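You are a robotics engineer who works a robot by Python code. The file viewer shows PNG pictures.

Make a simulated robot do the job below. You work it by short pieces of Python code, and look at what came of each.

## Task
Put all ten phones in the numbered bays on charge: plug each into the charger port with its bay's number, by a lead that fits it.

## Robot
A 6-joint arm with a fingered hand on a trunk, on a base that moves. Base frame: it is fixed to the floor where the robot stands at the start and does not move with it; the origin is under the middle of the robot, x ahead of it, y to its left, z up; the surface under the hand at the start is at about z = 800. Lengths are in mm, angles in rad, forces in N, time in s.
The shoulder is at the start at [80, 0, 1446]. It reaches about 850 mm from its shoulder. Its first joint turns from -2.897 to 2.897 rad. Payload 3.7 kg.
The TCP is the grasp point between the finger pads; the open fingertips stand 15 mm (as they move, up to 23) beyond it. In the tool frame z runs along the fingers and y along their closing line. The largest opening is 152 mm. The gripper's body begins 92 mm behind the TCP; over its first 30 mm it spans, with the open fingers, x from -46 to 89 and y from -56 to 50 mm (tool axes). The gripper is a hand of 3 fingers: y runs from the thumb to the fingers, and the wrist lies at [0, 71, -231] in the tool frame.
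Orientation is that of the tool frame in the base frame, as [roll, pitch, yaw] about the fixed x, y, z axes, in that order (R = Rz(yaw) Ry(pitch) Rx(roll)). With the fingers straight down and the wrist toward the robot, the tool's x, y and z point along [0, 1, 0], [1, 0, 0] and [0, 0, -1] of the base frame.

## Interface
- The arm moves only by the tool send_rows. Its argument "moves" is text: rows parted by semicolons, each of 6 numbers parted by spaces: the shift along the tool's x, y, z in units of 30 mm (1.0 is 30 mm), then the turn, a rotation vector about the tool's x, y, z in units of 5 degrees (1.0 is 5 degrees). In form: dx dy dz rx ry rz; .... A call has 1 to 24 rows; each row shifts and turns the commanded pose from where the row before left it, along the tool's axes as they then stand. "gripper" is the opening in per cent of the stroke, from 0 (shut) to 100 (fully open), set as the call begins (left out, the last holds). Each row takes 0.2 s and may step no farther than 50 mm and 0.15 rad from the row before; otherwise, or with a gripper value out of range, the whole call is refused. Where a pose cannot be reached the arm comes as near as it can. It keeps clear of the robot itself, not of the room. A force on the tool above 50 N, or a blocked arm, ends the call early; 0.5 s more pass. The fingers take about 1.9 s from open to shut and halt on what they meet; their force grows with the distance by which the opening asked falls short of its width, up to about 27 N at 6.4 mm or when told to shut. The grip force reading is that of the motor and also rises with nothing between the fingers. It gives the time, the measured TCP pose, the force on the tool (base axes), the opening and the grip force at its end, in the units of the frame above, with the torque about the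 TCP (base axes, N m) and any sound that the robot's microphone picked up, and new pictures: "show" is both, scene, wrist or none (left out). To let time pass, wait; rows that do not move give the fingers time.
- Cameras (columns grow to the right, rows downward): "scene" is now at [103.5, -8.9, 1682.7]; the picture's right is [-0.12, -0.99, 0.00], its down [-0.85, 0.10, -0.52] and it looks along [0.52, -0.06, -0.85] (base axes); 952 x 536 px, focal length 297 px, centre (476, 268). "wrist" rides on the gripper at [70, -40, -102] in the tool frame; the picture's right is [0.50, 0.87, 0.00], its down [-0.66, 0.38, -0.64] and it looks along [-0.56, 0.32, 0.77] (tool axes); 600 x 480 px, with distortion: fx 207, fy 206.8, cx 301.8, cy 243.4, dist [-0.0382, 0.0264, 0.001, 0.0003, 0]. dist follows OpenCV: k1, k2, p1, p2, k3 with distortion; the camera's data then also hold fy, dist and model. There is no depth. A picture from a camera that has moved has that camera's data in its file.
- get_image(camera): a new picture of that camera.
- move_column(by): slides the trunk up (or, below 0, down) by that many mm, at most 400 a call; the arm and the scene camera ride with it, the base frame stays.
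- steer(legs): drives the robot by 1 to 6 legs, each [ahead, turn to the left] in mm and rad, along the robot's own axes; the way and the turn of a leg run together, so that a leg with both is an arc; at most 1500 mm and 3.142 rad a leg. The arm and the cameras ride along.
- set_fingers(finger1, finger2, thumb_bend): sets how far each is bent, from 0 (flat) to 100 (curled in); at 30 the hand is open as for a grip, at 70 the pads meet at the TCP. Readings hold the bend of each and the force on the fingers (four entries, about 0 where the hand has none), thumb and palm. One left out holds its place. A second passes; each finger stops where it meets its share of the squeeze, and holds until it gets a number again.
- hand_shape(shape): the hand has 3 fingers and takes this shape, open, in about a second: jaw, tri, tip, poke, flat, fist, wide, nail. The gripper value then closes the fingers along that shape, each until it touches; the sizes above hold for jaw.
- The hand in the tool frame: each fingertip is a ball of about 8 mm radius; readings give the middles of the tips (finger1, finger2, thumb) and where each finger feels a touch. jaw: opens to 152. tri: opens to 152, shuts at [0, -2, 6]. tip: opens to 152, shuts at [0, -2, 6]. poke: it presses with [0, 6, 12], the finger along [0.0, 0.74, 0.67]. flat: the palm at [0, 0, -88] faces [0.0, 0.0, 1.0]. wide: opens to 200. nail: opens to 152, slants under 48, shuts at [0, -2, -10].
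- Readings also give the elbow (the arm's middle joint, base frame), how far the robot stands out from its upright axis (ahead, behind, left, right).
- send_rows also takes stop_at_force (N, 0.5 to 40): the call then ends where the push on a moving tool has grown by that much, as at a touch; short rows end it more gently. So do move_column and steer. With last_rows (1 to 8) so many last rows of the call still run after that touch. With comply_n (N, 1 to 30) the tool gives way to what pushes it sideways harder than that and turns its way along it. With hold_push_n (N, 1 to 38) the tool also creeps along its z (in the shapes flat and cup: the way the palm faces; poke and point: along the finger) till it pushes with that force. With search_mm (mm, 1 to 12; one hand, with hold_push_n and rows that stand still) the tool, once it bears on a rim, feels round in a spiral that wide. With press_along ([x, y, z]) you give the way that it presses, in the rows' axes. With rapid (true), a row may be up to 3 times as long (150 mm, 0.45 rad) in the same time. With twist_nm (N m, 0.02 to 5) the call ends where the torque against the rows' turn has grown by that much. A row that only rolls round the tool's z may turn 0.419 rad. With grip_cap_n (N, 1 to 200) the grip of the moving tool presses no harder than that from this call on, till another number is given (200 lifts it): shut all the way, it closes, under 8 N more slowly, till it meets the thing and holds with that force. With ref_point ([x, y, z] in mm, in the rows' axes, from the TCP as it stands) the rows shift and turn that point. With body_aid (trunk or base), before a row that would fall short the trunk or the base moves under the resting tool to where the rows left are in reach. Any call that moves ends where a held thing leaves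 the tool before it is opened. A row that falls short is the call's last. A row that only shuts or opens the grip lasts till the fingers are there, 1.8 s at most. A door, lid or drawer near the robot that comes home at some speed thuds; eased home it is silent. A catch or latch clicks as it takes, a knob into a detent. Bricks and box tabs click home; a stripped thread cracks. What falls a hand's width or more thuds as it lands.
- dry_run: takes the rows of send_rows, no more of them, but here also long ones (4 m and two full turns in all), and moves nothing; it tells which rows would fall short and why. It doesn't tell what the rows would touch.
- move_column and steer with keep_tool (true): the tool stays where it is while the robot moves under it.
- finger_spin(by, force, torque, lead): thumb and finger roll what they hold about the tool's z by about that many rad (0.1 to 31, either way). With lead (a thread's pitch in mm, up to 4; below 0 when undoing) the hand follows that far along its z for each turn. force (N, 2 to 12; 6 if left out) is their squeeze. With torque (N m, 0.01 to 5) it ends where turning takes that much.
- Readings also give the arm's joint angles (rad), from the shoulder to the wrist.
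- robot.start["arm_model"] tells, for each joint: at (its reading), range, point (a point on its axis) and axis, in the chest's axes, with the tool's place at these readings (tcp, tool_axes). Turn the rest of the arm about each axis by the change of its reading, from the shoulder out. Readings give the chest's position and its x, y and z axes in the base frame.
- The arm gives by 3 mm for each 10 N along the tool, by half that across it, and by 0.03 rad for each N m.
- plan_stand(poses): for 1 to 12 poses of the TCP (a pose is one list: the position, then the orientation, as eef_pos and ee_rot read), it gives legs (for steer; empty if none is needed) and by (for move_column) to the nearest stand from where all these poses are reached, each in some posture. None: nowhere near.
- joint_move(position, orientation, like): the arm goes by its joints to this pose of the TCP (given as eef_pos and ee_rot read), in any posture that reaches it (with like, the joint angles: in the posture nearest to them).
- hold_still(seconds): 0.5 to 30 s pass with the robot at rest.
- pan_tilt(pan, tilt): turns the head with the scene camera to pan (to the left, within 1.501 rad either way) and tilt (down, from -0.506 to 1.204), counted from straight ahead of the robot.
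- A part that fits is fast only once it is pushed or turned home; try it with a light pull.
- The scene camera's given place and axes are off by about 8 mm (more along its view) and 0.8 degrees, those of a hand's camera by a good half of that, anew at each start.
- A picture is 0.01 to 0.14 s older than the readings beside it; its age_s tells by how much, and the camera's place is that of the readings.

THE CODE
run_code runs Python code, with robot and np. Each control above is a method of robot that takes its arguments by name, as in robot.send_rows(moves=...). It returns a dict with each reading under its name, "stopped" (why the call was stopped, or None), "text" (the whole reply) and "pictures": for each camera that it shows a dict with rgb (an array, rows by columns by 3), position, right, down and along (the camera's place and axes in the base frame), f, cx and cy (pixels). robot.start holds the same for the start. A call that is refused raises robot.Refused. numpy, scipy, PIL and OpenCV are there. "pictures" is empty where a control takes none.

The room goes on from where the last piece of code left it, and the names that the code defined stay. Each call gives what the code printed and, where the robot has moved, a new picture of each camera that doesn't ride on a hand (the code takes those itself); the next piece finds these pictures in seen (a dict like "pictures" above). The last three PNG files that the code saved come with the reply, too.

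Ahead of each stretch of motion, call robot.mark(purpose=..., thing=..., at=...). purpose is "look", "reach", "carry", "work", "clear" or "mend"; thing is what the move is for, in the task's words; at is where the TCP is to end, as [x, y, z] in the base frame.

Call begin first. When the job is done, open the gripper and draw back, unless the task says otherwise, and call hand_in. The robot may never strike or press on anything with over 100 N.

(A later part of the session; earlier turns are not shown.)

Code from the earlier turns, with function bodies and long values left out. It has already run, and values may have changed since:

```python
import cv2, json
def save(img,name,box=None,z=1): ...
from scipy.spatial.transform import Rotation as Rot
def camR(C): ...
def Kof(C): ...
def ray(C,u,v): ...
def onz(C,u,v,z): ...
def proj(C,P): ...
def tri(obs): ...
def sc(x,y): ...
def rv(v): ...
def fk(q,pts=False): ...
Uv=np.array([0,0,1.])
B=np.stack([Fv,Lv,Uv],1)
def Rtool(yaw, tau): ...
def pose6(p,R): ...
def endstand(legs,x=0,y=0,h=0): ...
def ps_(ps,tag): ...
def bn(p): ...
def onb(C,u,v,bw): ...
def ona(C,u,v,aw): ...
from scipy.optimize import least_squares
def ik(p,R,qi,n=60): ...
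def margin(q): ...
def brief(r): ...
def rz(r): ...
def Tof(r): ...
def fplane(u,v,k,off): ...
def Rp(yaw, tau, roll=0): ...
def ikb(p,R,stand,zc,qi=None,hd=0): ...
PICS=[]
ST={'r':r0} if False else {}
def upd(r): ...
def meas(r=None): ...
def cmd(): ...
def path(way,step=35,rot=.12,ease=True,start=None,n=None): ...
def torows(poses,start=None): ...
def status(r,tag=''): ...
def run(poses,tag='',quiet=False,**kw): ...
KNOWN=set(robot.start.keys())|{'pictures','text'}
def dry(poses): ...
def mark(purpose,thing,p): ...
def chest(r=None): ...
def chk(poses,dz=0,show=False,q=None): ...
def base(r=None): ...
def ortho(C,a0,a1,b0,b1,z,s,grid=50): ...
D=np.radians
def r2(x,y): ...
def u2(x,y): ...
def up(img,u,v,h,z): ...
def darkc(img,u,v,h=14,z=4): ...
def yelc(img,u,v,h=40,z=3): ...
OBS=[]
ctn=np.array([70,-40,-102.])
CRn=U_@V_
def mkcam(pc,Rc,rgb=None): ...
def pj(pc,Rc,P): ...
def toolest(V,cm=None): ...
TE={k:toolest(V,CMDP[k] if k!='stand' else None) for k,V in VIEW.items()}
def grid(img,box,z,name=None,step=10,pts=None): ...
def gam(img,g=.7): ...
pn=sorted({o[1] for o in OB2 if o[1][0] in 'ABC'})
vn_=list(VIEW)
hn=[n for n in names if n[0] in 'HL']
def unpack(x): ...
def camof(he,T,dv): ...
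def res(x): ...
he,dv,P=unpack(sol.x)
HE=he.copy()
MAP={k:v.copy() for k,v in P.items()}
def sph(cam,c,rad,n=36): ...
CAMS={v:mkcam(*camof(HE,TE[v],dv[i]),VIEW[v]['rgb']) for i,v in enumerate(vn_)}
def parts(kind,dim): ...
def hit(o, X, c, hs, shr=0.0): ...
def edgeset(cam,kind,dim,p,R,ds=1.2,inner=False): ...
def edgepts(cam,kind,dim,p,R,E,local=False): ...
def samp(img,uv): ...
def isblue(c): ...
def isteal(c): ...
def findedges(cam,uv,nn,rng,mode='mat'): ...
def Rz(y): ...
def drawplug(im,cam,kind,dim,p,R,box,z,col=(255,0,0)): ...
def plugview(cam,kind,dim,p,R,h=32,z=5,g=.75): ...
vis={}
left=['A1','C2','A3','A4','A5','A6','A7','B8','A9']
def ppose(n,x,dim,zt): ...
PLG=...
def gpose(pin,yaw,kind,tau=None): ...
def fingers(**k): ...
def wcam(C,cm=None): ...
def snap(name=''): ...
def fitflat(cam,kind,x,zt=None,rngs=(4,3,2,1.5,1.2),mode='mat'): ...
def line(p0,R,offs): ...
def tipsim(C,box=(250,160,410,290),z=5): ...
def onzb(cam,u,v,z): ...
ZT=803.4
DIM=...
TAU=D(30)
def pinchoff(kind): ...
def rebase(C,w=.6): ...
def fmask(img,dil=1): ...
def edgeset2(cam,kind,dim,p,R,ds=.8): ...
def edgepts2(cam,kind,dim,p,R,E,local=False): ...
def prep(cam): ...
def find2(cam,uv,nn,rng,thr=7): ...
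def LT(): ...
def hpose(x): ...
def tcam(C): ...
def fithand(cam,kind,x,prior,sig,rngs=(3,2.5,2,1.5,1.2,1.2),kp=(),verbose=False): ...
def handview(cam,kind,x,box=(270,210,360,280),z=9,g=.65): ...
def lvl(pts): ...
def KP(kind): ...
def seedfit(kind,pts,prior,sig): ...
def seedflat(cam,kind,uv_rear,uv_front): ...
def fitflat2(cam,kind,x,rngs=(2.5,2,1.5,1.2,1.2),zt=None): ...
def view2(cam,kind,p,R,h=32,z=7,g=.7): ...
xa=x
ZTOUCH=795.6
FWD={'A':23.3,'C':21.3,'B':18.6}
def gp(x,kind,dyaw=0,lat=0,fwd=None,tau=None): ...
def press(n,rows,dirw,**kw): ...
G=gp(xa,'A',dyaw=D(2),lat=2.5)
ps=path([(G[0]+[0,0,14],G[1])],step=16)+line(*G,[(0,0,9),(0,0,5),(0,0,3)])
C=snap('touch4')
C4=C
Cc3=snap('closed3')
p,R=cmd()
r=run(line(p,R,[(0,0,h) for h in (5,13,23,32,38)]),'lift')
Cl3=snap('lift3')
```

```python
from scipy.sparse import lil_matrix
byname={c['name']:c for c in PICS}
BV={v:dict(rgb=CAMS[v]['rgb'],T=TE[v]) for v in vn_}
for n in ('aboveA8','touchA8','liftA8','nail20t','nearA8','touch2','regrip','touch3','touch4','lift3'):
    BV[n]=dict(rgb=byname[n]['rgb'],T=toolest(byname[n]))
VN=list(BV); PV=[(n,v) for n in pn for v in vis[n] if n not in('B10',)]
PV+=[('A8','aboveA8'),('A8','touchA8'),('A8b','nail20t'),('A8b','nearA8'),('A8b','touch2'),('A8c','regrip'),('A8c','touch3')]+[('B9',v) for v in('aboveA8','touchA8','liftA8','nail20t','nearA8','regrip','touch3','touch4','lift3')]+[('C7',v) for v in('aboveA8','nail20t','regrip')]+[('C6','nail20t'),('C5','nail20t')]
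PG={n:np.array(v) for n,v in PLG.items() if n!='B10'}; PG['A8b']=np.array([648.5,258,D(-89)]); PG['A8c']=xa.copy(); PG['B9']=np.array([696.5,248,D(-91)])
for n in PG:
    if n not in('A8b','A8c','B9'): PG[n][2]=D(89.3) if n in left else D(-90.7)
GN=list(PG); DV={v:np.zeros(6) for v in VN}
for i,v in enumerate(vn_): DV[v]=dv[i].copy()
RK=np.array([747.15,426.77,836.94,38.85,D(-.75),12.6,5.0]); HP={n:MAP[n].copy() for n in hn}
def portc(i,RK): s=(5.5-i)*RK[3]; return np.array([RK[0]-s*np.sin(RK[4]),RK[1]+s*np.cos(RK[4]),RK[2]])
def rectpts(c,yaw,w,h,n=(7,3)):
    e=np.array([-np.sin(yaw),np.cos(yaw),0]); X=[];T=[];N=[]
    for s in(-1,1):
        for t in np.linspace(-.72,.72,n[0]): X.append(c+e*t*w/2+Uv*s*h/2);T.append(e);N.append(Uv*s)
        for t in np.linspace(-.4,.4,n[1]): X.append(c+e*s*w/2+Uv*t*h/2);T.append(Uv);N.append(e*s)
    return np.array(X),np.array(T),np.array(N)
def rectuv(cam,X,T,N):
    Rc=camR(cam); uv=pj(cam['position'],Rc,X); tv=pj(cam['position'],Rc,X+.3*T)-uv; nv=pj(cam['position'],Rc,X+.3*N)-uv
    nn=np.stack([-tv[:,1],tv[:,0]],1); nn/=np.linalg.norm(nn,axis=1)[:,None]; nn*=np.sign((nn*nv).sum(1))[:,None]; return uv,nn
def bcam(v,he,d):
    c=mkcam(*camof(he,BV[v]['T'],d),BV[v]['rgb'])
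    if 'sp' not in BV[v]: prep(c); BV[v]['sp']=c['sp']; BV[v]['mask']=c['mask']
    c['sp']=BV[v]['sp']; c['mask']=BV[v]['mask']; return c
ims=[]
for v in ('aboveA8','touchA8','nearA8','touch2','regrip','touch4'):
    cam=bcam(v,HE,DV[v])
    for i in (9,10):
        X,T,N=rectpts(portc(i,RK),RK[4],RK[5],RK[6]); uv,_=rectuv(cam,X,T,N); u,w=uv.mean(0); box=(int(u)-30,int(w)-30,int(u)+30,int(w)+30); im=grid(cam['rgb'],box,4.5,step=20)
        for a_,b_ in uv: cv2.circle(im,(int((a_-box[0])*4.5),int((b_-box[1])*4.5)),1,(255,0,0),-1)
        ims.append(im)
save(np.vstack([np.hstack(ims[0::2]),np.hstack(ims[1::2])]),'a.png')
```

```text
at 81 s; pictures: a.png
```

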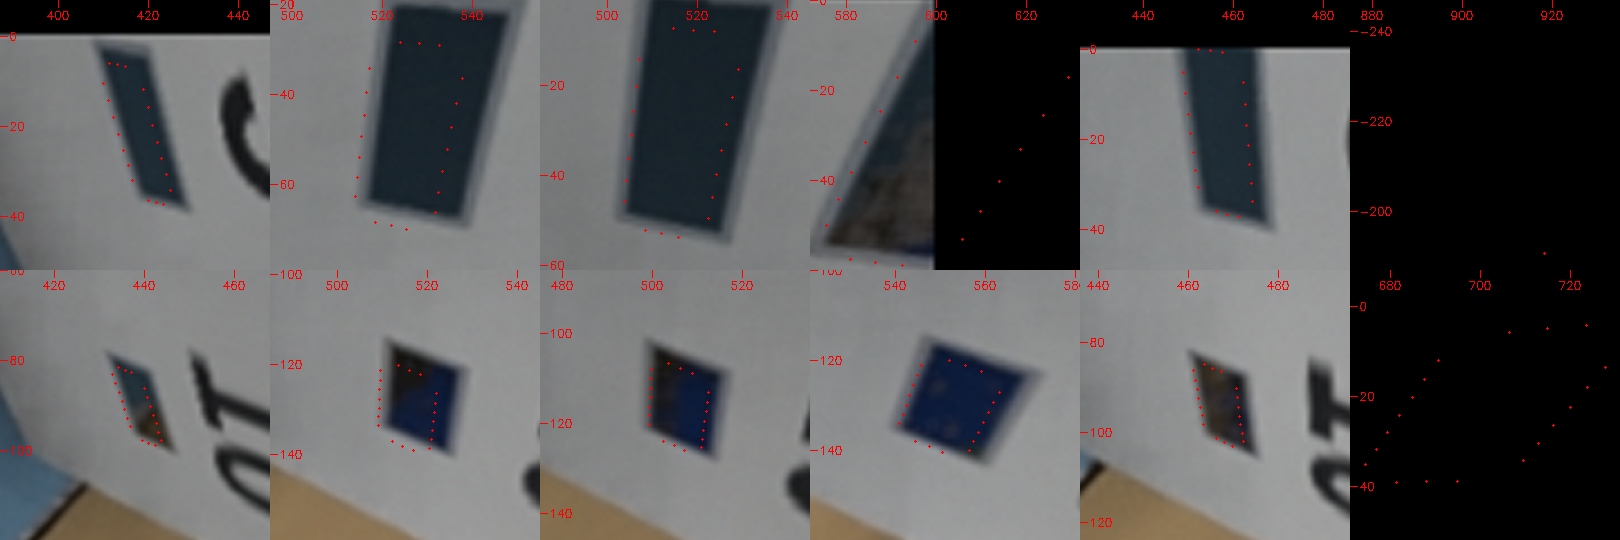

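```python
RK[5:7]=[13.6,6.0]
RV=[(v,i) for v in('aboveA8','touchA8','nearA8','regrip','liftA8','nail20t','touch2') for i in (9,10) if not(v=='touch2' and i==9)]+[('stand',i) for i in(6,7,8)]+[('s2',i) for i in range(1,11)]+[('s1',i) for i in range(1,10)]+[('s0',i) for i in(1,2,3,4,5)]
def pack(): return np.r_[HE,np.concatenate([DV[v] for v in VN]),RK,DIM['A'],DIM['C'],DIM['B'],ZT,np.concatenate([PG[n] for n in GN]),np.concatenate([HP[n] for n in hn])]
o_dv=6; o_rk=6+6*len(VN); o_dm=o_rk+7; o_zt=o_dm+18; o_pg=o_zt+1; o_hp=o_pg+3*len(GN)
def blocks(x,rng):
    Bk=[]; he=x[:6]
    def vidx(v): i=o_dv+6*VN.index(v); return list(range(6))+list(range(i,i+6))
    def cam_(y,v): return mkcam(*camof(y[:6],BV[v]['T'],y[6:12]))
    for n,v in PV:
        k=n[0]; di=o_dm+6*'ACB'.index(k); gi=o_pg+3*GN.index(n); idx=vidx(v)+list(range(di,di+6))+[o_zt]+list(range(gi,gi+3)); y=x[idx]
        cam=bcam(v,y[:6],y[6:12]); p,R=ppose(0,y[19:22],y[12:18],y[18]); E=edgeset2(cam,k,y[12:18],p,R,ds=1.5); uv,nn=edgepts2(cam,k,y[12:18],p,R,E); tg,w=find2(cam,uv,nn,rng); m=w>0
        if m.sum()<6: continue
        w=w*np.where((E[:,0]==0)&(((E[:,2]==2)&(E[:,4]<0))|((E[:,3]==2)&(E[:,5]<0))),.5,1)
        Bk.append((idx,(lambda y,k=k,v=v,E=E[m],tg=tg[m],nn=nn[m],w=w[m]: ((edgepts2(cam_(y,v),k,y[12:18],*ppose(0,y[19:22],y[12:18],y[18]),E)[0]-tg)*nn).sum(1)*w/.7),(n,v)))
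    for v,i in RV:
        idx=vidx(v)+list(range(o_rk,o_rk+7)); y=x[idx]; cam=bcam(v,y[:6],y[6:12]); uv,nn=rectuv(cam,*rectpts(portc(i,y[12:]),y[16],y[17],y[18])); tg,w=find2(cam,uv,nn,rng*(1.8 if v not in vn_ else .8),thr=25); m=w>0
        if m.sum()<6: continue
        Bk.append((idx,(lambda y,v=v,i=i,m=m,tg=tg,nn=nn: ((rectuv(cam_(y,v),*rectpts(portc(i,y[12:]),y[16],y[17],y[18]))[0]-tg)*nn).sum(1)[m]/.6),(i,v)))
    for v,n,u,w in OBS:
        if n[0]=='P':
            if v=='start': idx=vidx(v)+list(range(o_rk,o_rk+7)); Bk.append((idx,(lambda y,v=v,i=int(n[1:]),u=u,w=w:(pj(*camof(y[:6],BV[v]['T'],y[6:12]),portc(i,y[12:]))[0]-[u,w])/.2),(n,v)))
        else:
            hi=o_hp+3*hn.index(n); idx=vidx(v)+[hi,hi+1,hi+2]; Bk.append((idx,(lambda y,v=v,u=u,w=w:(pj(*camof(y[:6],BV[v]['T'],y[6:12]),y[12:])[0]-[u,w])/.35),(n,v)))
    return Bk
x=pack(); xp=x.copy(); xp[:o_rk]=0; sg=np.r_[[4]*3,[.8]*3,np.tile([.8,.8,.8,.15,.15,.15],len(VN)),[20,20,20,2,.1,2,2],[1.5]*18,5,np.tile([4,4,.15],len(GN)),np.tile([6,20,20],len(hn))]
xp[o_hp::3]=[747 if n[0]=='H' else 743 for n in hn]
for it,rng in enumerate((2.5,2.5,2,2,1.5,1.5,1.2,1.2,1.2)):
    Bk=blocks(x,rng)
    for _ in range(2):
        H=np.diag(1/sg**2); g=(x-xp)/sg**2; tot=[]
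        for idx,f,tag in Bk:
            y=x[idx]; r0=f(y); J=np.zeros((len(r0),len(idx)))
            for j in range(len(idx)): yy=y.copy(); yy[j]+=1e-4; J[:,j]=(f(yy)-r0)/1e-4
            w=1/(1+r0**2); H[np.ix_(idx,idx)]+=J.T@(J*w[:,None]); g[idx]+=J.T@(w*r0); tot.append(np.median(np.abs(r0)))
        x=x-np.linalg.solve(H,g)
    print(it,np.mean(tot).round(2),x[:6],x[o_zt].round(2),x[o_rk:o_rk+7])
sd=np.sqrt(np.diag(np.linalg.inv(H))); print('sd',sd[:6],sd[o_zt],sd[o_rk:o_rk+7]); print(x[o_dm:o_zt].reshape(3,6)); print(x[o_dv:o_rk].reshape(-1,6))
print([(t[2],round(e,1)) for t,e in zip(Bk,tot) if e>.8]); XB=x.copy()
```

```text
0 0.41 [-4.85  3.87  1.15  0.01 -0.45  0.18] 802.96 [748.02 427.58 836.15  38.97  -0.01  13.23   5.59]
1 0.3 [-4.74  3.76  1.47 -0.02 -0.49  0.13] 802.9 [748.16 427.75 835.94  38.98  -0.01  13.2    5.62]
2 0.28 [-4.69  3.71  1.54 -0.04 -0.5   0.12] 802.92 [748.18 427.77 835.9   38.98  -0.01  13.21   5.62]
3 0.28 [-4.69  3.7   1.56 -0.04 -0.5   0.12] 802.93 [748.17 427.77 835.89  38.98  -0.01  13.21   5.62]
4 0.28 [-4.69  3.72  1.57 -0.04 -0.51  0.12] 802.95 [748.14 427.76 835.94  38.97  -0.01  13.2    5.62]
5 0.27 [-4.69  3.74  1.55 -0.05 -0.51  0.13] 802.99 [748.13 427.76 835.97  38.97  -0.01  13.2    5.61]
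6 0.27 [-4.69  3.75  1.52 -0.06 -0.51  0.12] 802.99 [748.12 427.76 836.03  38.96  -0.01  13.2    5.61]
7 0.27 [-4.69  3.76  1.48 -0.06 -0.51  0.13] 803.01 [748.11 427.75 836.07  38.96  -0.01  13.2    5.61]
8 0.27 [-4.69  3.76  1.47 -0.06 -0.51  0.12] 803.0 [748.13 427.76 836.07  38.97  -0.01  13.2    5.61]
sd [0.35 0.72 1.2  0.08 0.09 0.15] 1.4499601657627665 [0.43 0.41 1.43 0.08 0.   0.07 0.04]
[[23.76 15.61  6.98  8.74 12.31  3.03]
 [21.98 11.96  5.95  5.94  7.81  1.97]
 [20.32  8.58  7.65 12.24  1.22  3.49]]
[[ 0.14 -0.19  0.06 -0.05  0.07 -0.1 ]
 [-0.53 -0.43  0.46 -0.05 -0.03 -0.1 ]
 [ 0.31 -0.33  0.15 -0.08 -0.14  0.04]
 [-0.57  0.34 -0.4  -0.08  0.03  0.04]
 [ 0.43 -0.23  0.27 -0.06  0.02  0.06]
 [-0.22  0.44  0.62  0.06 -0.06 -0.01]
 [ 0.19  0.22  0.07  0.01  0.03 -0.01]
 [-0.41 -0.08  0.19  0.02  0.06 -0.01]
 [-0.44  0.78 -0.3  -0.02  0.02  0.04]
 [-0.02 -0.08 -1.08  0.    0.01  0.  ]
 [ 0.19 -0.4   0.26  0.01  0.08  0.06]
 [ 0.26 -0.24 -0.06  0.02 -0.04 -0.01]
 [ 0.43  0.18 -0.17  0.02  0.03 -0.02]
 [ 0.06 -0.33 -0.15 -0.02 -0.01 -0.02]
 [-0.23  0.    0.36 -0.01 -0.01 -0.01]
 [-0.24  0.4  -0.24  0.01  0.01  0.  ]]
[(('H7', 's1'), np.float64(1.0)), (('L9', 's1'), np.float64(0.9)), (('H8', 's2'), np.float64(1.1)), (('H8', 'start'), np.float64(0.9)), (('L9', 'stand'), np.float64(2.3))]
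at 81 s; pictures: none, as the robot has not moved
```

```python
x=XB; HE=x[:6].copy(); CPT=ctn+HE[:3]; CRT=rv(HE[3:]/100)@CRn; CT=mkcam(CPT,CRT); RK=x[o_rk:o_rk+7].copy(); ZT=803.0
PG=dict(zip(GN,x[o_pg:o_hp].reshape(-1,3).copy())); HP=dict(zip(hn,x[o_hp:].reshape(-1,3).copy()))
DIM={'A':np.array([23.9,15.7,7.0,8.8,12.1,4.2]),'C':np.array([22,12,6.0,6.3,8.1,2.3]),'B':np.array([20.2,8.6,7.9,12,2.6,2.6])}
print({n:(v[:2].round(1).tolist(),round(float(np.degrees(v[2])),1)) for n,v in PG.items()}); print({n:v.round(1).tolist() for n,v in HP.items()})
t=[]
for C_,pts,pr,sg in ((C4,dict(brn=(311.3,232.3),trn=(314.5,241.5),tff=(327.5,257),tipf=(332.5,254.8)),[22,-3,10.6,-2,0,0],[5,3,1,8,.5,.5]),
                  (Cl3,dict(brn=(310.9,230.2),trn=(313.3,240.4),trf=(302.3,252.8),tff=(328.1,252.5)),[24,-1.2,7,0,-8,0],[5,1.5,3,10,15,10])):
    pr=np.array(pr,float); sg=np.array(sg,float); x0,e0=seedfit('A',pts,pr,sg); cam=tcam(C_)
    x,e,n,sd=fithand(cam,'A',x0,pr,sg,rngs=(1.5,1.2,1.2,1.2)); print(x0,round(e0,2),x,e,n,sd); t.append(handview(cam,'A',x,box=(285,220,350,270),z=13))
save(np.hstack(t),'a.png'); xh=x
```

```text
{'A1': ([419.6, 616.9], 82.2), 'A2': ([439.9, 241.4], -92.2), 'A3': ([480.6, 620.2], 90.1), 'A4': ([510.4, 634.6], 88.5), 'A5': ([543.9, 615.2], 90.7), 'A6': ([582.3, 618.9], 90.7), 'A7': ([619.3, 637.1], 87.7), 'A8': ([650.0, 257.2], -89.6), 'A9': ([718.1, 625.3], 85.5), 'B4': ([506.6, 255.9], -90.5), 'B8': ([652.6, 635.9], 89.0), 'B9': ([697.5, 247.0], -93.2), 'C1': ([371.9, 241.2], -95.0), 'C2': ([451.1, 619.7], 88.6), 'C3': ([476.6, 241.4], -90.7), 'C5': ([547.5, 236.2], -89.4), 'C6': ([578.3, 240.0], -90.4), 'C7': ([608.1, 258.1], -90.9), 'A8b': ([649.4, 259.2], -87.6), 'A8c': ([626.5, 275.5], -97.2)}
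{'H1': [747.0, 591.1, 976.4], 'H2': [748.5, 509.9, 979.5], 'H3': [746.0, 428.2, 976.4], 'H4': [745.6, 346.1, 976.6], 'H5': [746.9, 263.8, 979.8], 'H6': [748.3, 591.2, 909.7], 'H7': [748.1, 509.7, 906.9], 'H8': [747.9, 427.2, 906.7], 'H9': [746.0, 346.1, 909.7], 'H10': [743.4, 265.0, 907.9], 'L1': [743.0, 591.3, 960.6], 'L2': [742.8, 509.2, 960.5], 'L3': [742.6, 428.5, 960.4], 'L4': [742.5, 346.4, 960.6], 'L6': [745.4, 591.4, 890.5], 'L7': [745.2, 509.7, 890.2], 'L8': [743.5, 428.1, 890.6], 'L9': [744.4, 346.1, 890.2], 'L10': [744.2, 263.6, 889.8]}
[23.55 -3.96 10.07 -3.63 -0.12  0.09] 1.19 [24.17 -4.99  9.29 -4.37  0.26  1.22] 0.86 111 [0.85 0.63 0.47 0.62 0.37 0.6 ]
[26.7  -2.01  8.03  4.18  3.66  8.54] 0.77 [27.47 -3.37  7.16  4.37  4.3   6.77] 0.82 53 [1.46 1.16 0.9  0.78 0.71 1.41]
at 81 s; pictures: a.png
```

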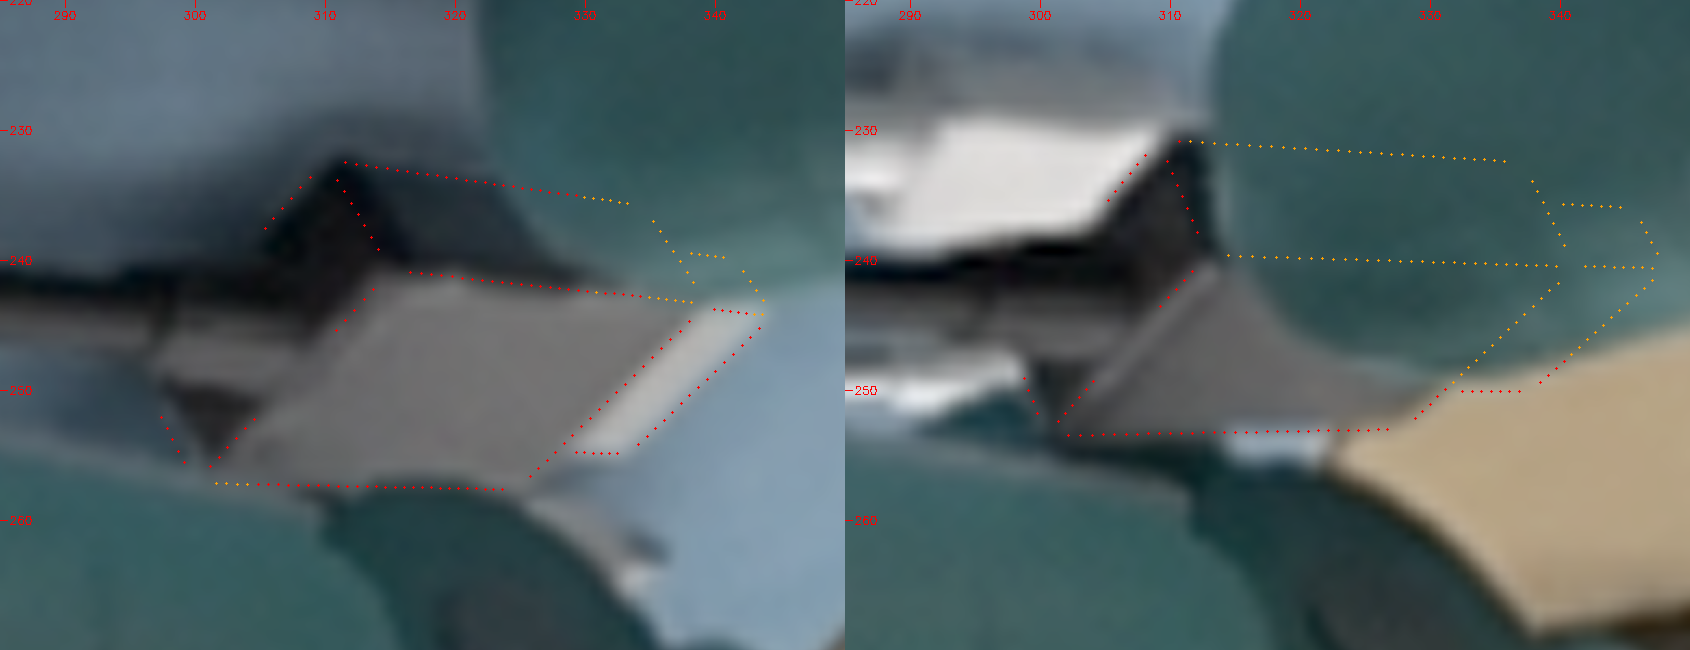

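```python
def fitheld(C,kind,x,con,rngs=(1.5,1.2,1.2,1.2),pts=None,sig_lat=.35,prior=None,sig=(6,5,4,12,15,12)):
    # con: mean of the two contact points, level frame. 7th parameter: apparent scale
    cam=C.setdefault('tc',tcam(C)); x=np.r_[x[:6],1.] ; K=KP(kind); x0=np.array(x[:6] if prior is None else prior,float)
    def pose(y):
        p,R=hpose(y); return CPT+(p-CPT)/y[6],R
    def pri(y):
        Rl=Rot.from_euler('ZYX',[y[3],-y[4],y[5]],degrees=True).as_matrix(); q=Rl.T@(con-y[:3])
        return np.r_[q[1]/sig_lat,q[2]/2.5,(y[6]-1)/.02,(y[:6]-x0)/sig]
    if pts:
        f=lambda y: np.concatenate([(pj(CPT,CRT,pose(y)[0]+pose(y)[1]@np.array(K[k]))[0]-uv)/.7 for k,uv in pts.items()]+[pri(y)])
        x=least_squares(f,x,x_scale=[1,1,1,2,2,2,.01]).x
    for rng in rngs:
        p,R=pose(x); E=edgeset2(cam,kind,DIM[kind],p,R); uv,nn=edgepts2(cam,kind,DIM[kind],p,R,E); tg,w=find2(cam,uv,nn,rng); m=w>0
        def f(y):
            e=((edgepts2(cam,kind,DIM[kind],*pose(y),E[m])[0]-tg[m])*nn[m]).sum(1)*w[m]/.6
            return np.r_[np.sign(e)*np.sqrt(2*np.log1p(e*e/2)*1.0),pri(y)]
        so=least_squares(f,x,x_scale=[1,1,1,2,2,2,.01]); x=so.x
    sd=np.sqrt(np.diag(np.linalg.inv(so.jac.T@so.jac)))
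    Rl=Rot.from_euler('ZYX',[x[3],-x[4],x[5]],degrees=True).as_matrix()
    print('held',x,'rms',np.sqrt(np.mean(so.fun**2)).round(2),'n',m.sum(),'sd',sd[:6],'contact in plug',(Rl.T@(con-x[:3])).round(1))
    return x
def heldview(C,kind,x,box=(285,215,355,275),z=12):
    p,R=hpose(x); s=x[6] if len(x)>6 else 1; y=np.r_[LT().T@(CPT+(p-CPT)/s),x[3:6]]; return handview(C.setdefault('tc',tcam(C)),kind,y,box,z)
TCH=[]
def addtouch(r=None):
    r=r or ST['r']; t=r.get('touch')
    if t and t[0] is not None and t[1] is not None:
        v=LT().T@((np.array(t[0])+np.array(t[1]))/2)
        if not TCH or np.linalg.norm(v-TCH[-1])>1e-6: TCH.append(v)
    c=np.mean(TCH,0); ft=LT().T@np.mean(r['fingertips'][:2],0); c[1]=(c[1]*len(TCH)+ft[1])/(len(TCH)+1); return c
con=addtouch(); print(con)
xh=fitheld(Cl3,'A',xh,con)
def align(x,kind,port,gap,yaw=None,pitch=0):
    # tool pose that puts the plug's tip 'gap' in front of the port, square to the face
    Rw=Rz(RK[4] if yaw is None else yaw)@rv([0,-pitch,0]); p,R=hpose(x); Rt=Rw@R.T; tip=p+R[:,0]*DIM[kind][3]
    return np.array(port)-Rw[:,0]*gap-Rt@tip,Rt
rebase(Cl3,.5)
G=align(xh,'A',portc(6,RK),14); p,R=cmd()
ps=path([([650,345,842],Rp(D(-45),TAU)),(G[0]+[-14,-8,4],Rz(D(-8))@G[1]),G],step=28,rot=.125); print(G[0],len(ps),chk(ps+[align(xh,'A',portc(6,RK),-9)])[:2],dry(ps))
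```

```text
[ 6.89 -1.15  7.96]
held [22.81 -0.3   9.77  3.92  3.28  8.69  0.99] rms 0.59 n 52 sd [0.52 0.36 0.32 0.82 0.63 1.32] contact in plug [-16.    0.1  -0.9]
[701.89 409.29 827.43] 15 (np.float64(0.318), np.float64(0.0)) every row is in reach
at 81 s; pictures: scene
```

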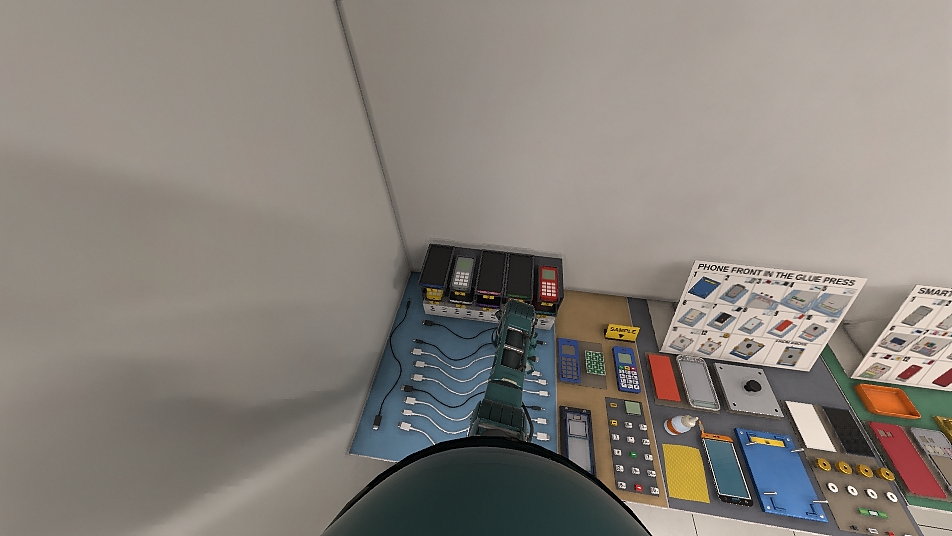

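```python
KNOWN|={'touch',"joints allow a turn about the tool's z of"}
mark('carry','black lead to charger port 6',G[0])
r=run(ps,'carry'); con=addtouch(); print(lvl(r['touch']),con)
C=snap('pre6'); xh=fitheld(C,'A',xh,con,rngs=(2,1.5,1.2,1.2))
cam=wcam(C); im=cv2.resize(gam(C['rgb'],.8),None,fx=2,fy=2,interpolation=cv2.INTER_CUBIC)
for i in range(1,11):
    for u,v in rectuv(cam,*rectpts(portc(i,RK),RK[4],RK[5],RK[6]))[0]: cv2.circle(im,(int(u*2+1),int(v*2+1)),1,(255,0,0),-1)
save(im,'a.png'); save(heldview(C,'A',xh),'b.png')
```

```text
carry t 84.6 stop None p [702.04 409.09 828.6 ] err [ 0.15 -0.19  1.17] rerr [0.14 0.18 0.02] F [-0.02  0.14  0.3 ] ff [12.4, 12.5, 0.1, 0.0, 0.0, 0.1] zc 1446.5
[array([5.7, 7.7, 9.7]), array([ 7.3, -9.6,  6.4])] [ 6.7  -1.08  8.  ]
held [23.39 -0.04  9.98  4.11  4.62  6.07  0.98] rms 0.34 n 47 sd [0.56 0.42 0.4  1.1  0.87 1.51] contact in plug [-16.8   0.1  -0.6]
at 85 s; pictures: scene, a.png, b.png
```

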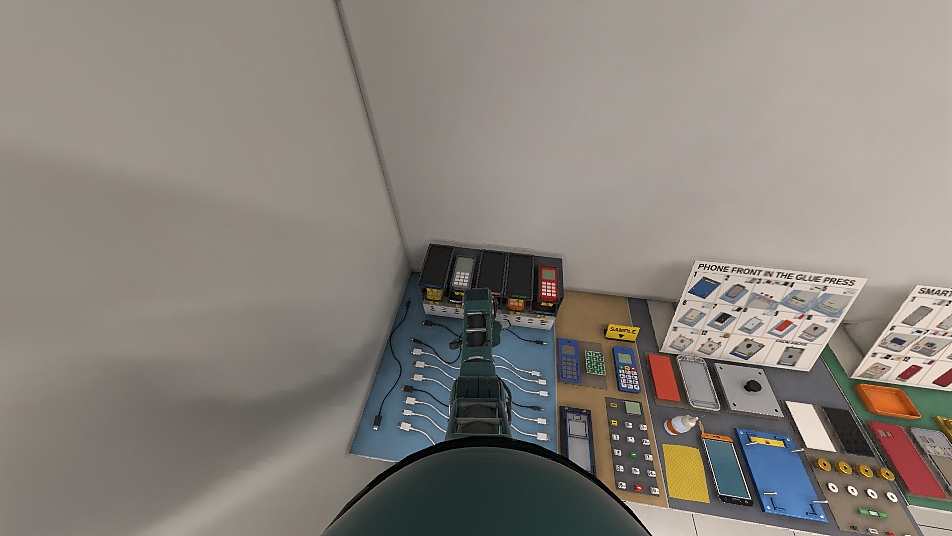

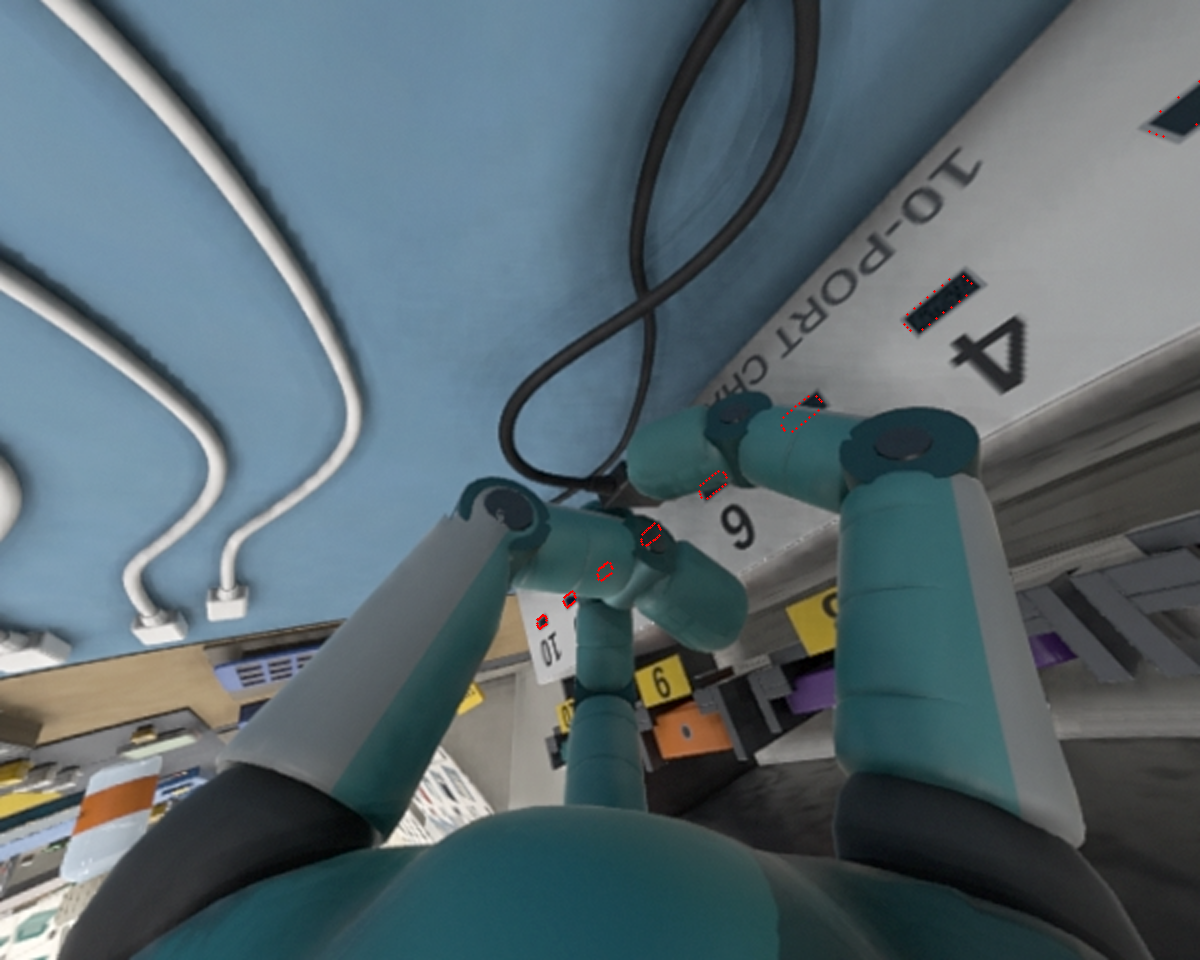

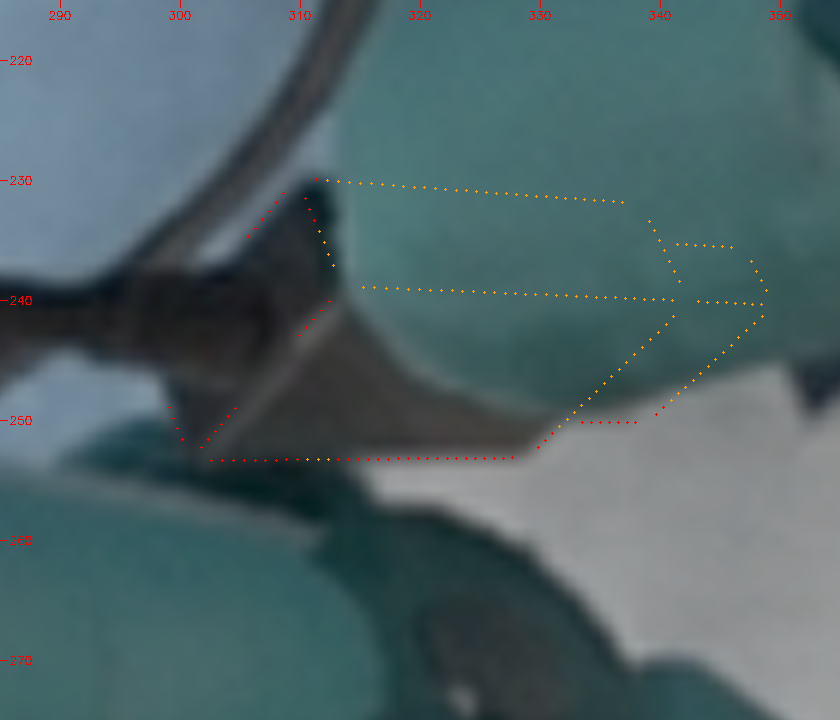

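```python
def locate(C,feats=None,rngs=(3,2,1.5,1.2),sp=1.0,sr=.13,show=None):
    T=toolest(C,C.get('cmd')); base_=C.setdefault('tc',tcam(C)); prep(base_); y=np.zeros(6)
    if feats is None: feats=[('P%d'%i,)+rectpts(portc(i,RK),RK[4],RK[5],RK[6],n=(9,3)) for i in range(1,11)]
    def cam_(y):
        c=mkcam(*camof(HE,T,y),C['rgb']); c['sp']=base_['sp']; c['mask']=base_['mask']; return c
    for rng in rngs:
        M=[]; cam=cam_(y)
        for nm,X,Tn,N in feats:
            if ((X-cam['position'])@camR(cam)[:,2]).min()<15: continue
            uv,nn=rectuv(cam,X,Tn,N); size=np.ptp(uv,axis=0).max(); tg,w=find2(cam,uv,nn,rng*min(1.6,max(.5,size/18)),thr=25); m=w>0
            if m.sum()>=5: M.append((nm,X[m],Tn[m],N[m],tg[m],nn[m],np.clip(size/25,.35,1.2)))
        def f(y):
            c=cam_(y); return np.concatenate([((pj(c['position'],camR(c),X)-tg)*nn).sum(1)/(s*1.0) for nm,X,Tn,N,tg,nn,s in M]+[y[:3]/sp,y[3:]/sr])
        so=least_squares(f,y,loss='soft_l1'); y=so.x
    cov=np.linalg.inv(so.jac.T@so.jac); Tt=(T[0]+y[:3],rv(y[3:]/100)@T[1]); C['T']=Tt; C['cam']=cam_(y)
    print('locate',y,'sd',np.sqrt(np.diag(cov))[:3],'rms',np.sqrt(np.mean(so.fun**2)).round(2),[(m[0],len(m[1])) for m in M])
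    return Tt
def offset(C,x,kind,port,yaw=None,pitch=0):
    Tt=C['T']; p,R=hpose(x); Rw=Rz(RK[4] if yaw is None else yaw)@rv([0,-pitch,0]); tip=Tt[0]+Tt[1]@(p+R[:,0]*DIM[kind][3])
    print('tip-port (fwd,left,up)',Rw.T@(tip-port),'angle (roll,-pitch,yaw)',np.degrees(Rot.from_matrix(Rw.T@Tt[1]@R).as_rotvec()))
def setcmd_true(C):
    ST['cmd']=(B@C['T'][0],B@C['T'][1])
locate(C); offset(C,xh,'A',portc(6,RK)); print(C['T'][0]-cmd()[0])
```

```text
locate [-0.32 -0.65 -0.34  0.02  0.   -0.03] sd [0.18 0.11 0.12] rms 0.39 [('P3', 5), ('P4', 24), ('P5', 8), ('P6', 11), ('P9', 15), ('P10', 24)]
tip-port (fwd,left,up) [-14.03  -0.82   0.65] angle (roll,-pitch,yaw) [-2.52 -1.16  0.31]
[-0.67 -1.08  0.38]
at 85 s; pictures: none, as the robot has not moved
```

```python
xh=np.array([23.1,-.17,9.88,4.0,4.0,7.3,.985]); setcmd_true(C)
port=portc(6,RK)
gaps=[11,7,4,2.5]+list(np.arange(1.7,-9.6,-.75))
ps=[align(xh,'A',port,g) for g in gaps]
mark('work','plug into charger port 6',ps[-1][0])
r=run(ps,'insert',stop_at_force=3); print({k:r[k] for k in r if k not in KNOWN}); print(r['contact_force'],r['torque'],lvl(r['touch']),lvl(r['fingertips'][:2]))
C=snap('in6'); C['cmd']=None; locate(C); x2=fitheld(C,'A',xh,con,rngs=(2,1.5,1.2)); offset(C,x2,'A',port); offset(C,xh,'A',port)
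save(heldview(C,'A',x2),'b.png')
```

```text
insert t 87.9 stop stopped in row 13: the force on the tool changed by as much as was asked; the commanded pose now lies on the row's line, as far along as the tool got p [716.43 409.72 827.2 ] err [0. 0. 0.] rerr [0. 0. 0.] F [-0.35 -0.62  0.7 ] ff [12.4, 12.6, 0.1, 0.1, 0.0, 0.1] zc 1446.5
{'stopped in row 13': "the force on the tool changed by as much as was asked; the commanded pose now lies on the row's line, as far along as the tool got"}
[-0.7, -0.1, 0.7] [-0.01, 0.04, 0.0] [array([5.2, 7.1, 9. ]), array([ 7.5, -9.3,  7.4])] [array([ 1.4, 13.5, 14.6]), array([  3.4, -16.4,  12.6])]
locate [-0.02 -0.47  0.52  0.16 -0.    0.22] sd [0.24 0.16 0.15] rms 0.59 [('P3', 9), ('P4', 24), ('P5', 7), ('P9', 24), ('P10', 24)]
held [23.24 -0.11 10.05  4.01  4.34 10.03  0.99] rms 0.49 n 46 sd [0.55 0.39 0.36 0.99 0.82 1.61] contact in plug [-16.7   0.   -0.8]
tip-port (fwd,left,up) [1.29 0.71 0.82] angle (roll,-pitch,yaw) [ 2.46 -0.82  0.2 ]
tip-port (fwd,left,up) [1.14 0.64 0.62] angle (roll,-pitch,yaw) [-0.27 -0.49  0.13]
at 88 s; pictures: scene, b.png
```

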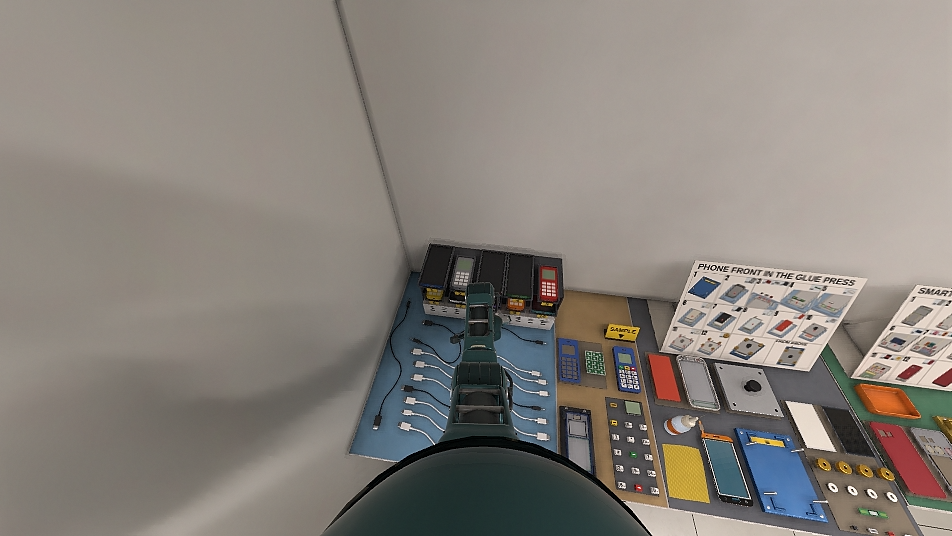

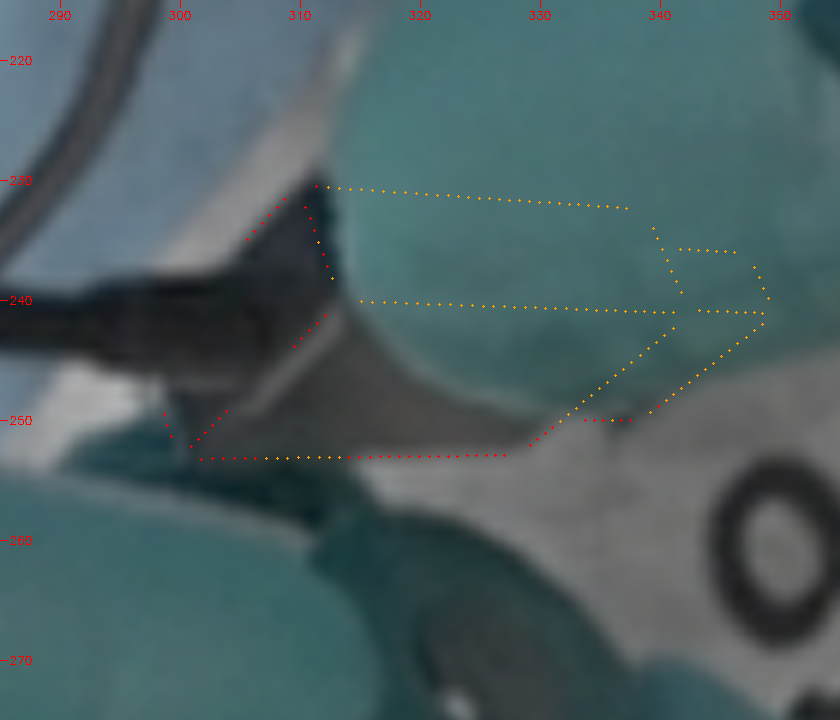

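```python
setcmd_true(C); p,R=cmd(); fw=Rz(RK[4])[:,0]; lf=Rz(RK[4])[:,1]
d=-1.0*lf-1.0*Uv
ps=[(p-1.0*fw+.5*d,R),(p-1.0*fw+d,R)]+[(p+d+fw*s,R) for s in np.arange(-.3,9.1,.7)]
r=run(ps,'insert',stop_at_force=4); print(r['contact_force'],r['torque'],lvl(r['touch']),lvl(r['fingertips'][:2]))
C=snap('in6b'); C['cmd']=None; locate(C); x2=fitheld(C,'A',xh,con,rngs=(2,1.5,1.2)); offset(C,x2,'A',port); offset(C,xh,'A',port)
save(heldview(C,'A',x2),'b.png')
```

```text
insert t 90.7 stop stopped in row 11: the force on the tool changed by as much as was asked; the commanded pose now lies on the row's line, as far along as the tool got p [718.33 409.4  826.5 ] err [0. 0. 0.] rerr [0. 0. 0.] F [-0.8   0.11 -0.3 ] ff [12.2, 12.6, 0.1, 0.0, 0.0, 0.0] zc 1446.5
[-0.4, 0.7, -0.3] [-0.05, 0.0, 0.0] [array([4.9, 6.7, 8.7]), array([  7.4, -10. ,   7.6])] [array([ 1.4, 13.5, 14.6]), array([  3.4, -16.4,  12.6])]
locate [ 0.57 -0.43  0.21  0.04  0.01  0.11] sd [0.25 0.15 0.15] rms 0.7 [('P3', 5), ('P4', 24), ('P5', 9), ('P9', 24), ('P10', 24)]
held [23.06  0.16 10.48  4.99  5.63  9.2   0.99] rms 0.41 n 48 sd [0.55 0.37 0.36 0.96 0.8  1.81] contact in plug [-16.6   0.   -0.9]
tip-port (fwd,left,up) [2.5  0.32 0.06] angle (roll,-pitch,yaw) [ 1.66 -1.9   1.23]
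tip-port (fwd,left,up) [ 2.48 -0.27 -0.71] angle (roll,-pitch,yaw) [-0.32 -0.43  0.01]
at 91 s; pictures: scene, b.png
```

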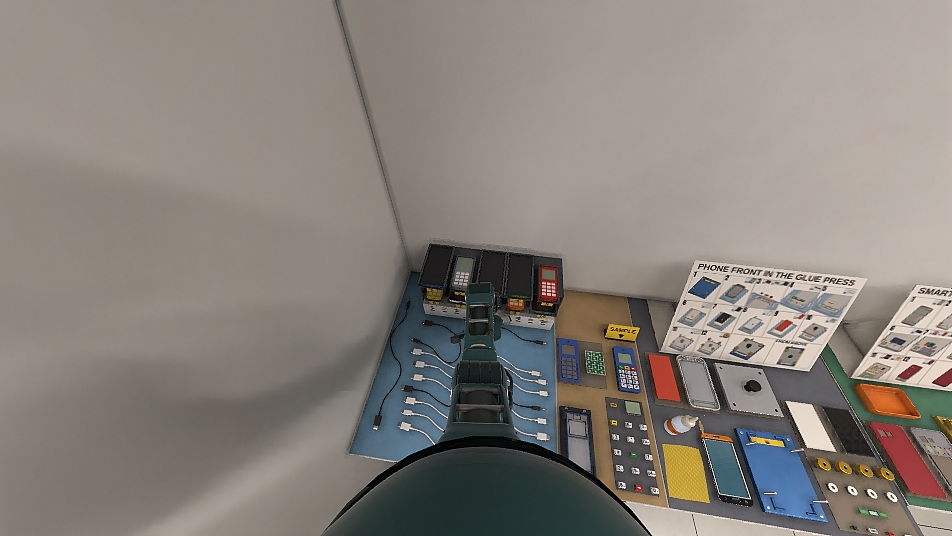

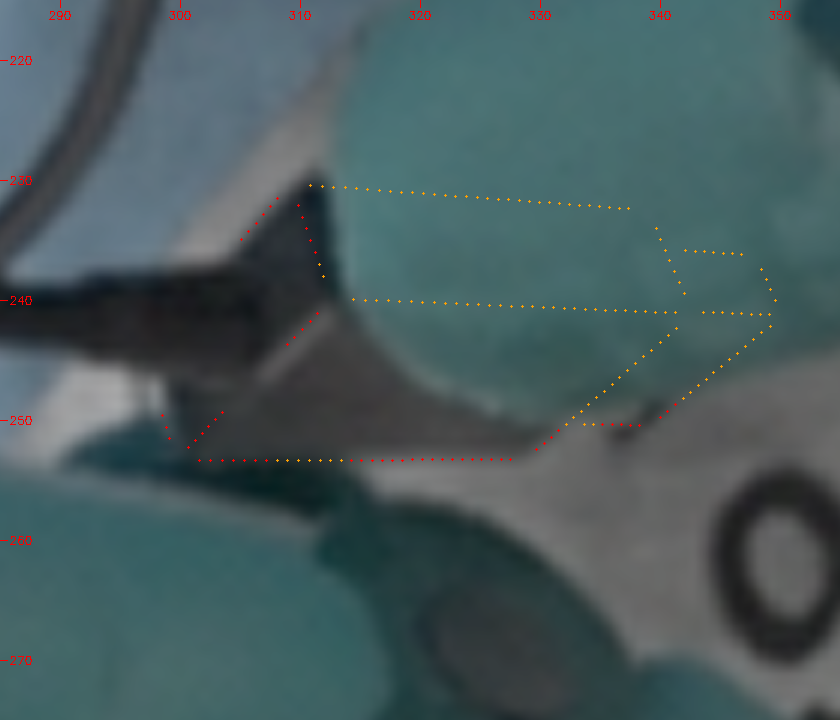

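```python
setcmd_true(C); p,R=cmd(); d=.1*lf+.3*Uv
ps=[(p+d+fw*s,R) for s in np.arange(.8,11.1,.85)]
r=run(ps,'push',stop_at_force=12); print(r['text'])
C=snap('in6c'); C['cmd']=None; locate(C); x2=fitheld(C,'A',x2,con,rngs=(2,1.5,1.2)); offset(C,x2,'A',port); offset(C,xh,'A',port)
save(heldview(C,'A',x2),'b.png')
```

```text
push t 93.6 stop None p [727.24 408.83 826.8 ] err [-1.79 -0.13 -0.19] rerr [ 0.14  0.4  -0.23] F [-6.46 -2.97  0.3 ] ff [14.8, 16.3, 0.1, 0.0, 0.0, 0.0] zc 1447.4
t: 93.6
eef_pos: [768.2, -325.4, 826.8]
ee_rot: [2.678, 0.135, 0.574]
contact_force: [-6.3, 3.3, 0.3]
torque: [-0.03, -0.04, -0.03]
gripper_width: 23.7
finger_force: 15.6
shape: fingers
bend: [73.0, 70.0, 100.0]
finger forces: [14.8, 16.3, 0.1, 0.0, 0.0, 0.0]
fingertips: [[13.4, 7.1, -12.5], [-16.4, 9.2, -9.2], [0.0, 29.6, -42.1]]
touch: [[6.4, 8.6, -6.3], [-8.8, 11.5, -2.5], -]
joint angles: [-0.08, 0.536, 0.0, 0.744, -0.086, -1.536, 0.213]
elbow: [608.2, -98.3, 1174.2]
joints allow a turn about the tool's z of: [2.618, -3.142]
trunk travel left (down, up): [-807.0, 33.0]
robot x, y, heading: [417.9, 112.0, -0.89]
stands out: [589.0, 268.0, 304.0, 304.0]
chest position: [418.2, 111.1, 1447.4]
chest axes: [[0.6262, -0.7796, 0.001], [0.7796, 0.6262, 0.0003], [-0.0009, 0.0006, 1.0]]
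head pan, tilt: [0.098, 0.902]
locate [-0.01  0.11 -0.48  0.12 -0.   -0.05] sd [0.21 0.13 0.15] rms 0.5 [('P4', 24), ('P5', 15), ('P9', 24), ('P10', 24)]
held [24.4   1.31 10.08  7.83  5.22  4.53  1.  ] rms 0.47 n 20 sd [1.21 2.02 1.99 6.82 5.25 6.87] contact in plug [-18.    0.   -0.5]
tip-port (fwd,left,up) [12.61  1.18 -1.15] angle (roll,-pitch,yaw) [-2.6  -0.83  3.65]
tip-port (fwd,left,up) [11.21 -0.81 -1.19] angle (roll,-pitch,yaw) [-0.13 -0.01 -0.28]
at 94 s; pictures: scene, b.png
```

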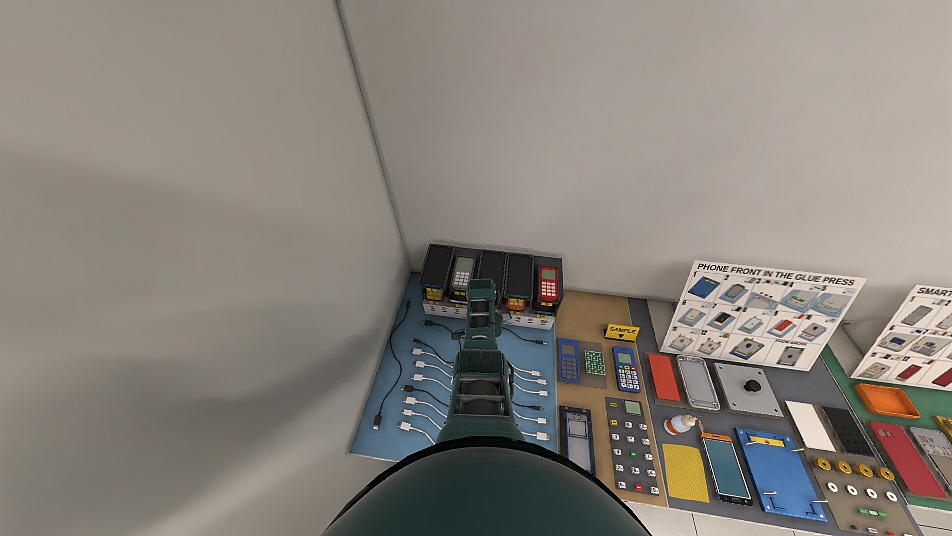

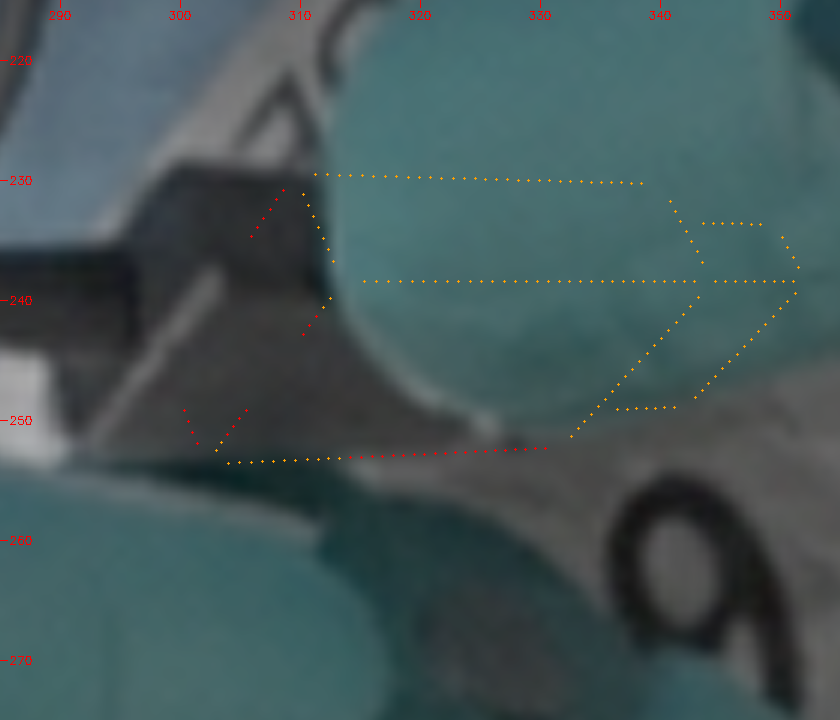

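```python
con2=LT().T@np.mean(r['touch'][:2],0); con2[1]=-1.3
x3=fitheld(C,'A',xh-[6,0,0,0,0,0,0],con2,pts=dict(brn=(299.5,228.2),trn=(303,237.5),trf=(292,253)),rngs=(1.5,1.2,1.2)); offset(C,x3,'A',port)
save(heldview(C,'A',x3,g=.5) if False else heldview(C,'A',x3),'b.png'); save(grid(gam(C['rgb'],.5),(280,215,360,275),13),'a.png'); save(gam(C['rgb'],.7),'c.png',None,2)
```

```text
held [16.76 -0.22  9.53  5.89  6.94  5.8   0.99] rms 0.38 n 48 sd [0.49 0.35 0.33 0.96 0.86 1.43] contact in plug [-10.3   0.    0.6]
tip-port (fwd,left,up) [ 4.86 -0.03 -0.73] angle (roll,-pitch,yaw) [-1.46 -2.72  1.94]
at 94 s; pictures: b.png, a.png, c.png
```

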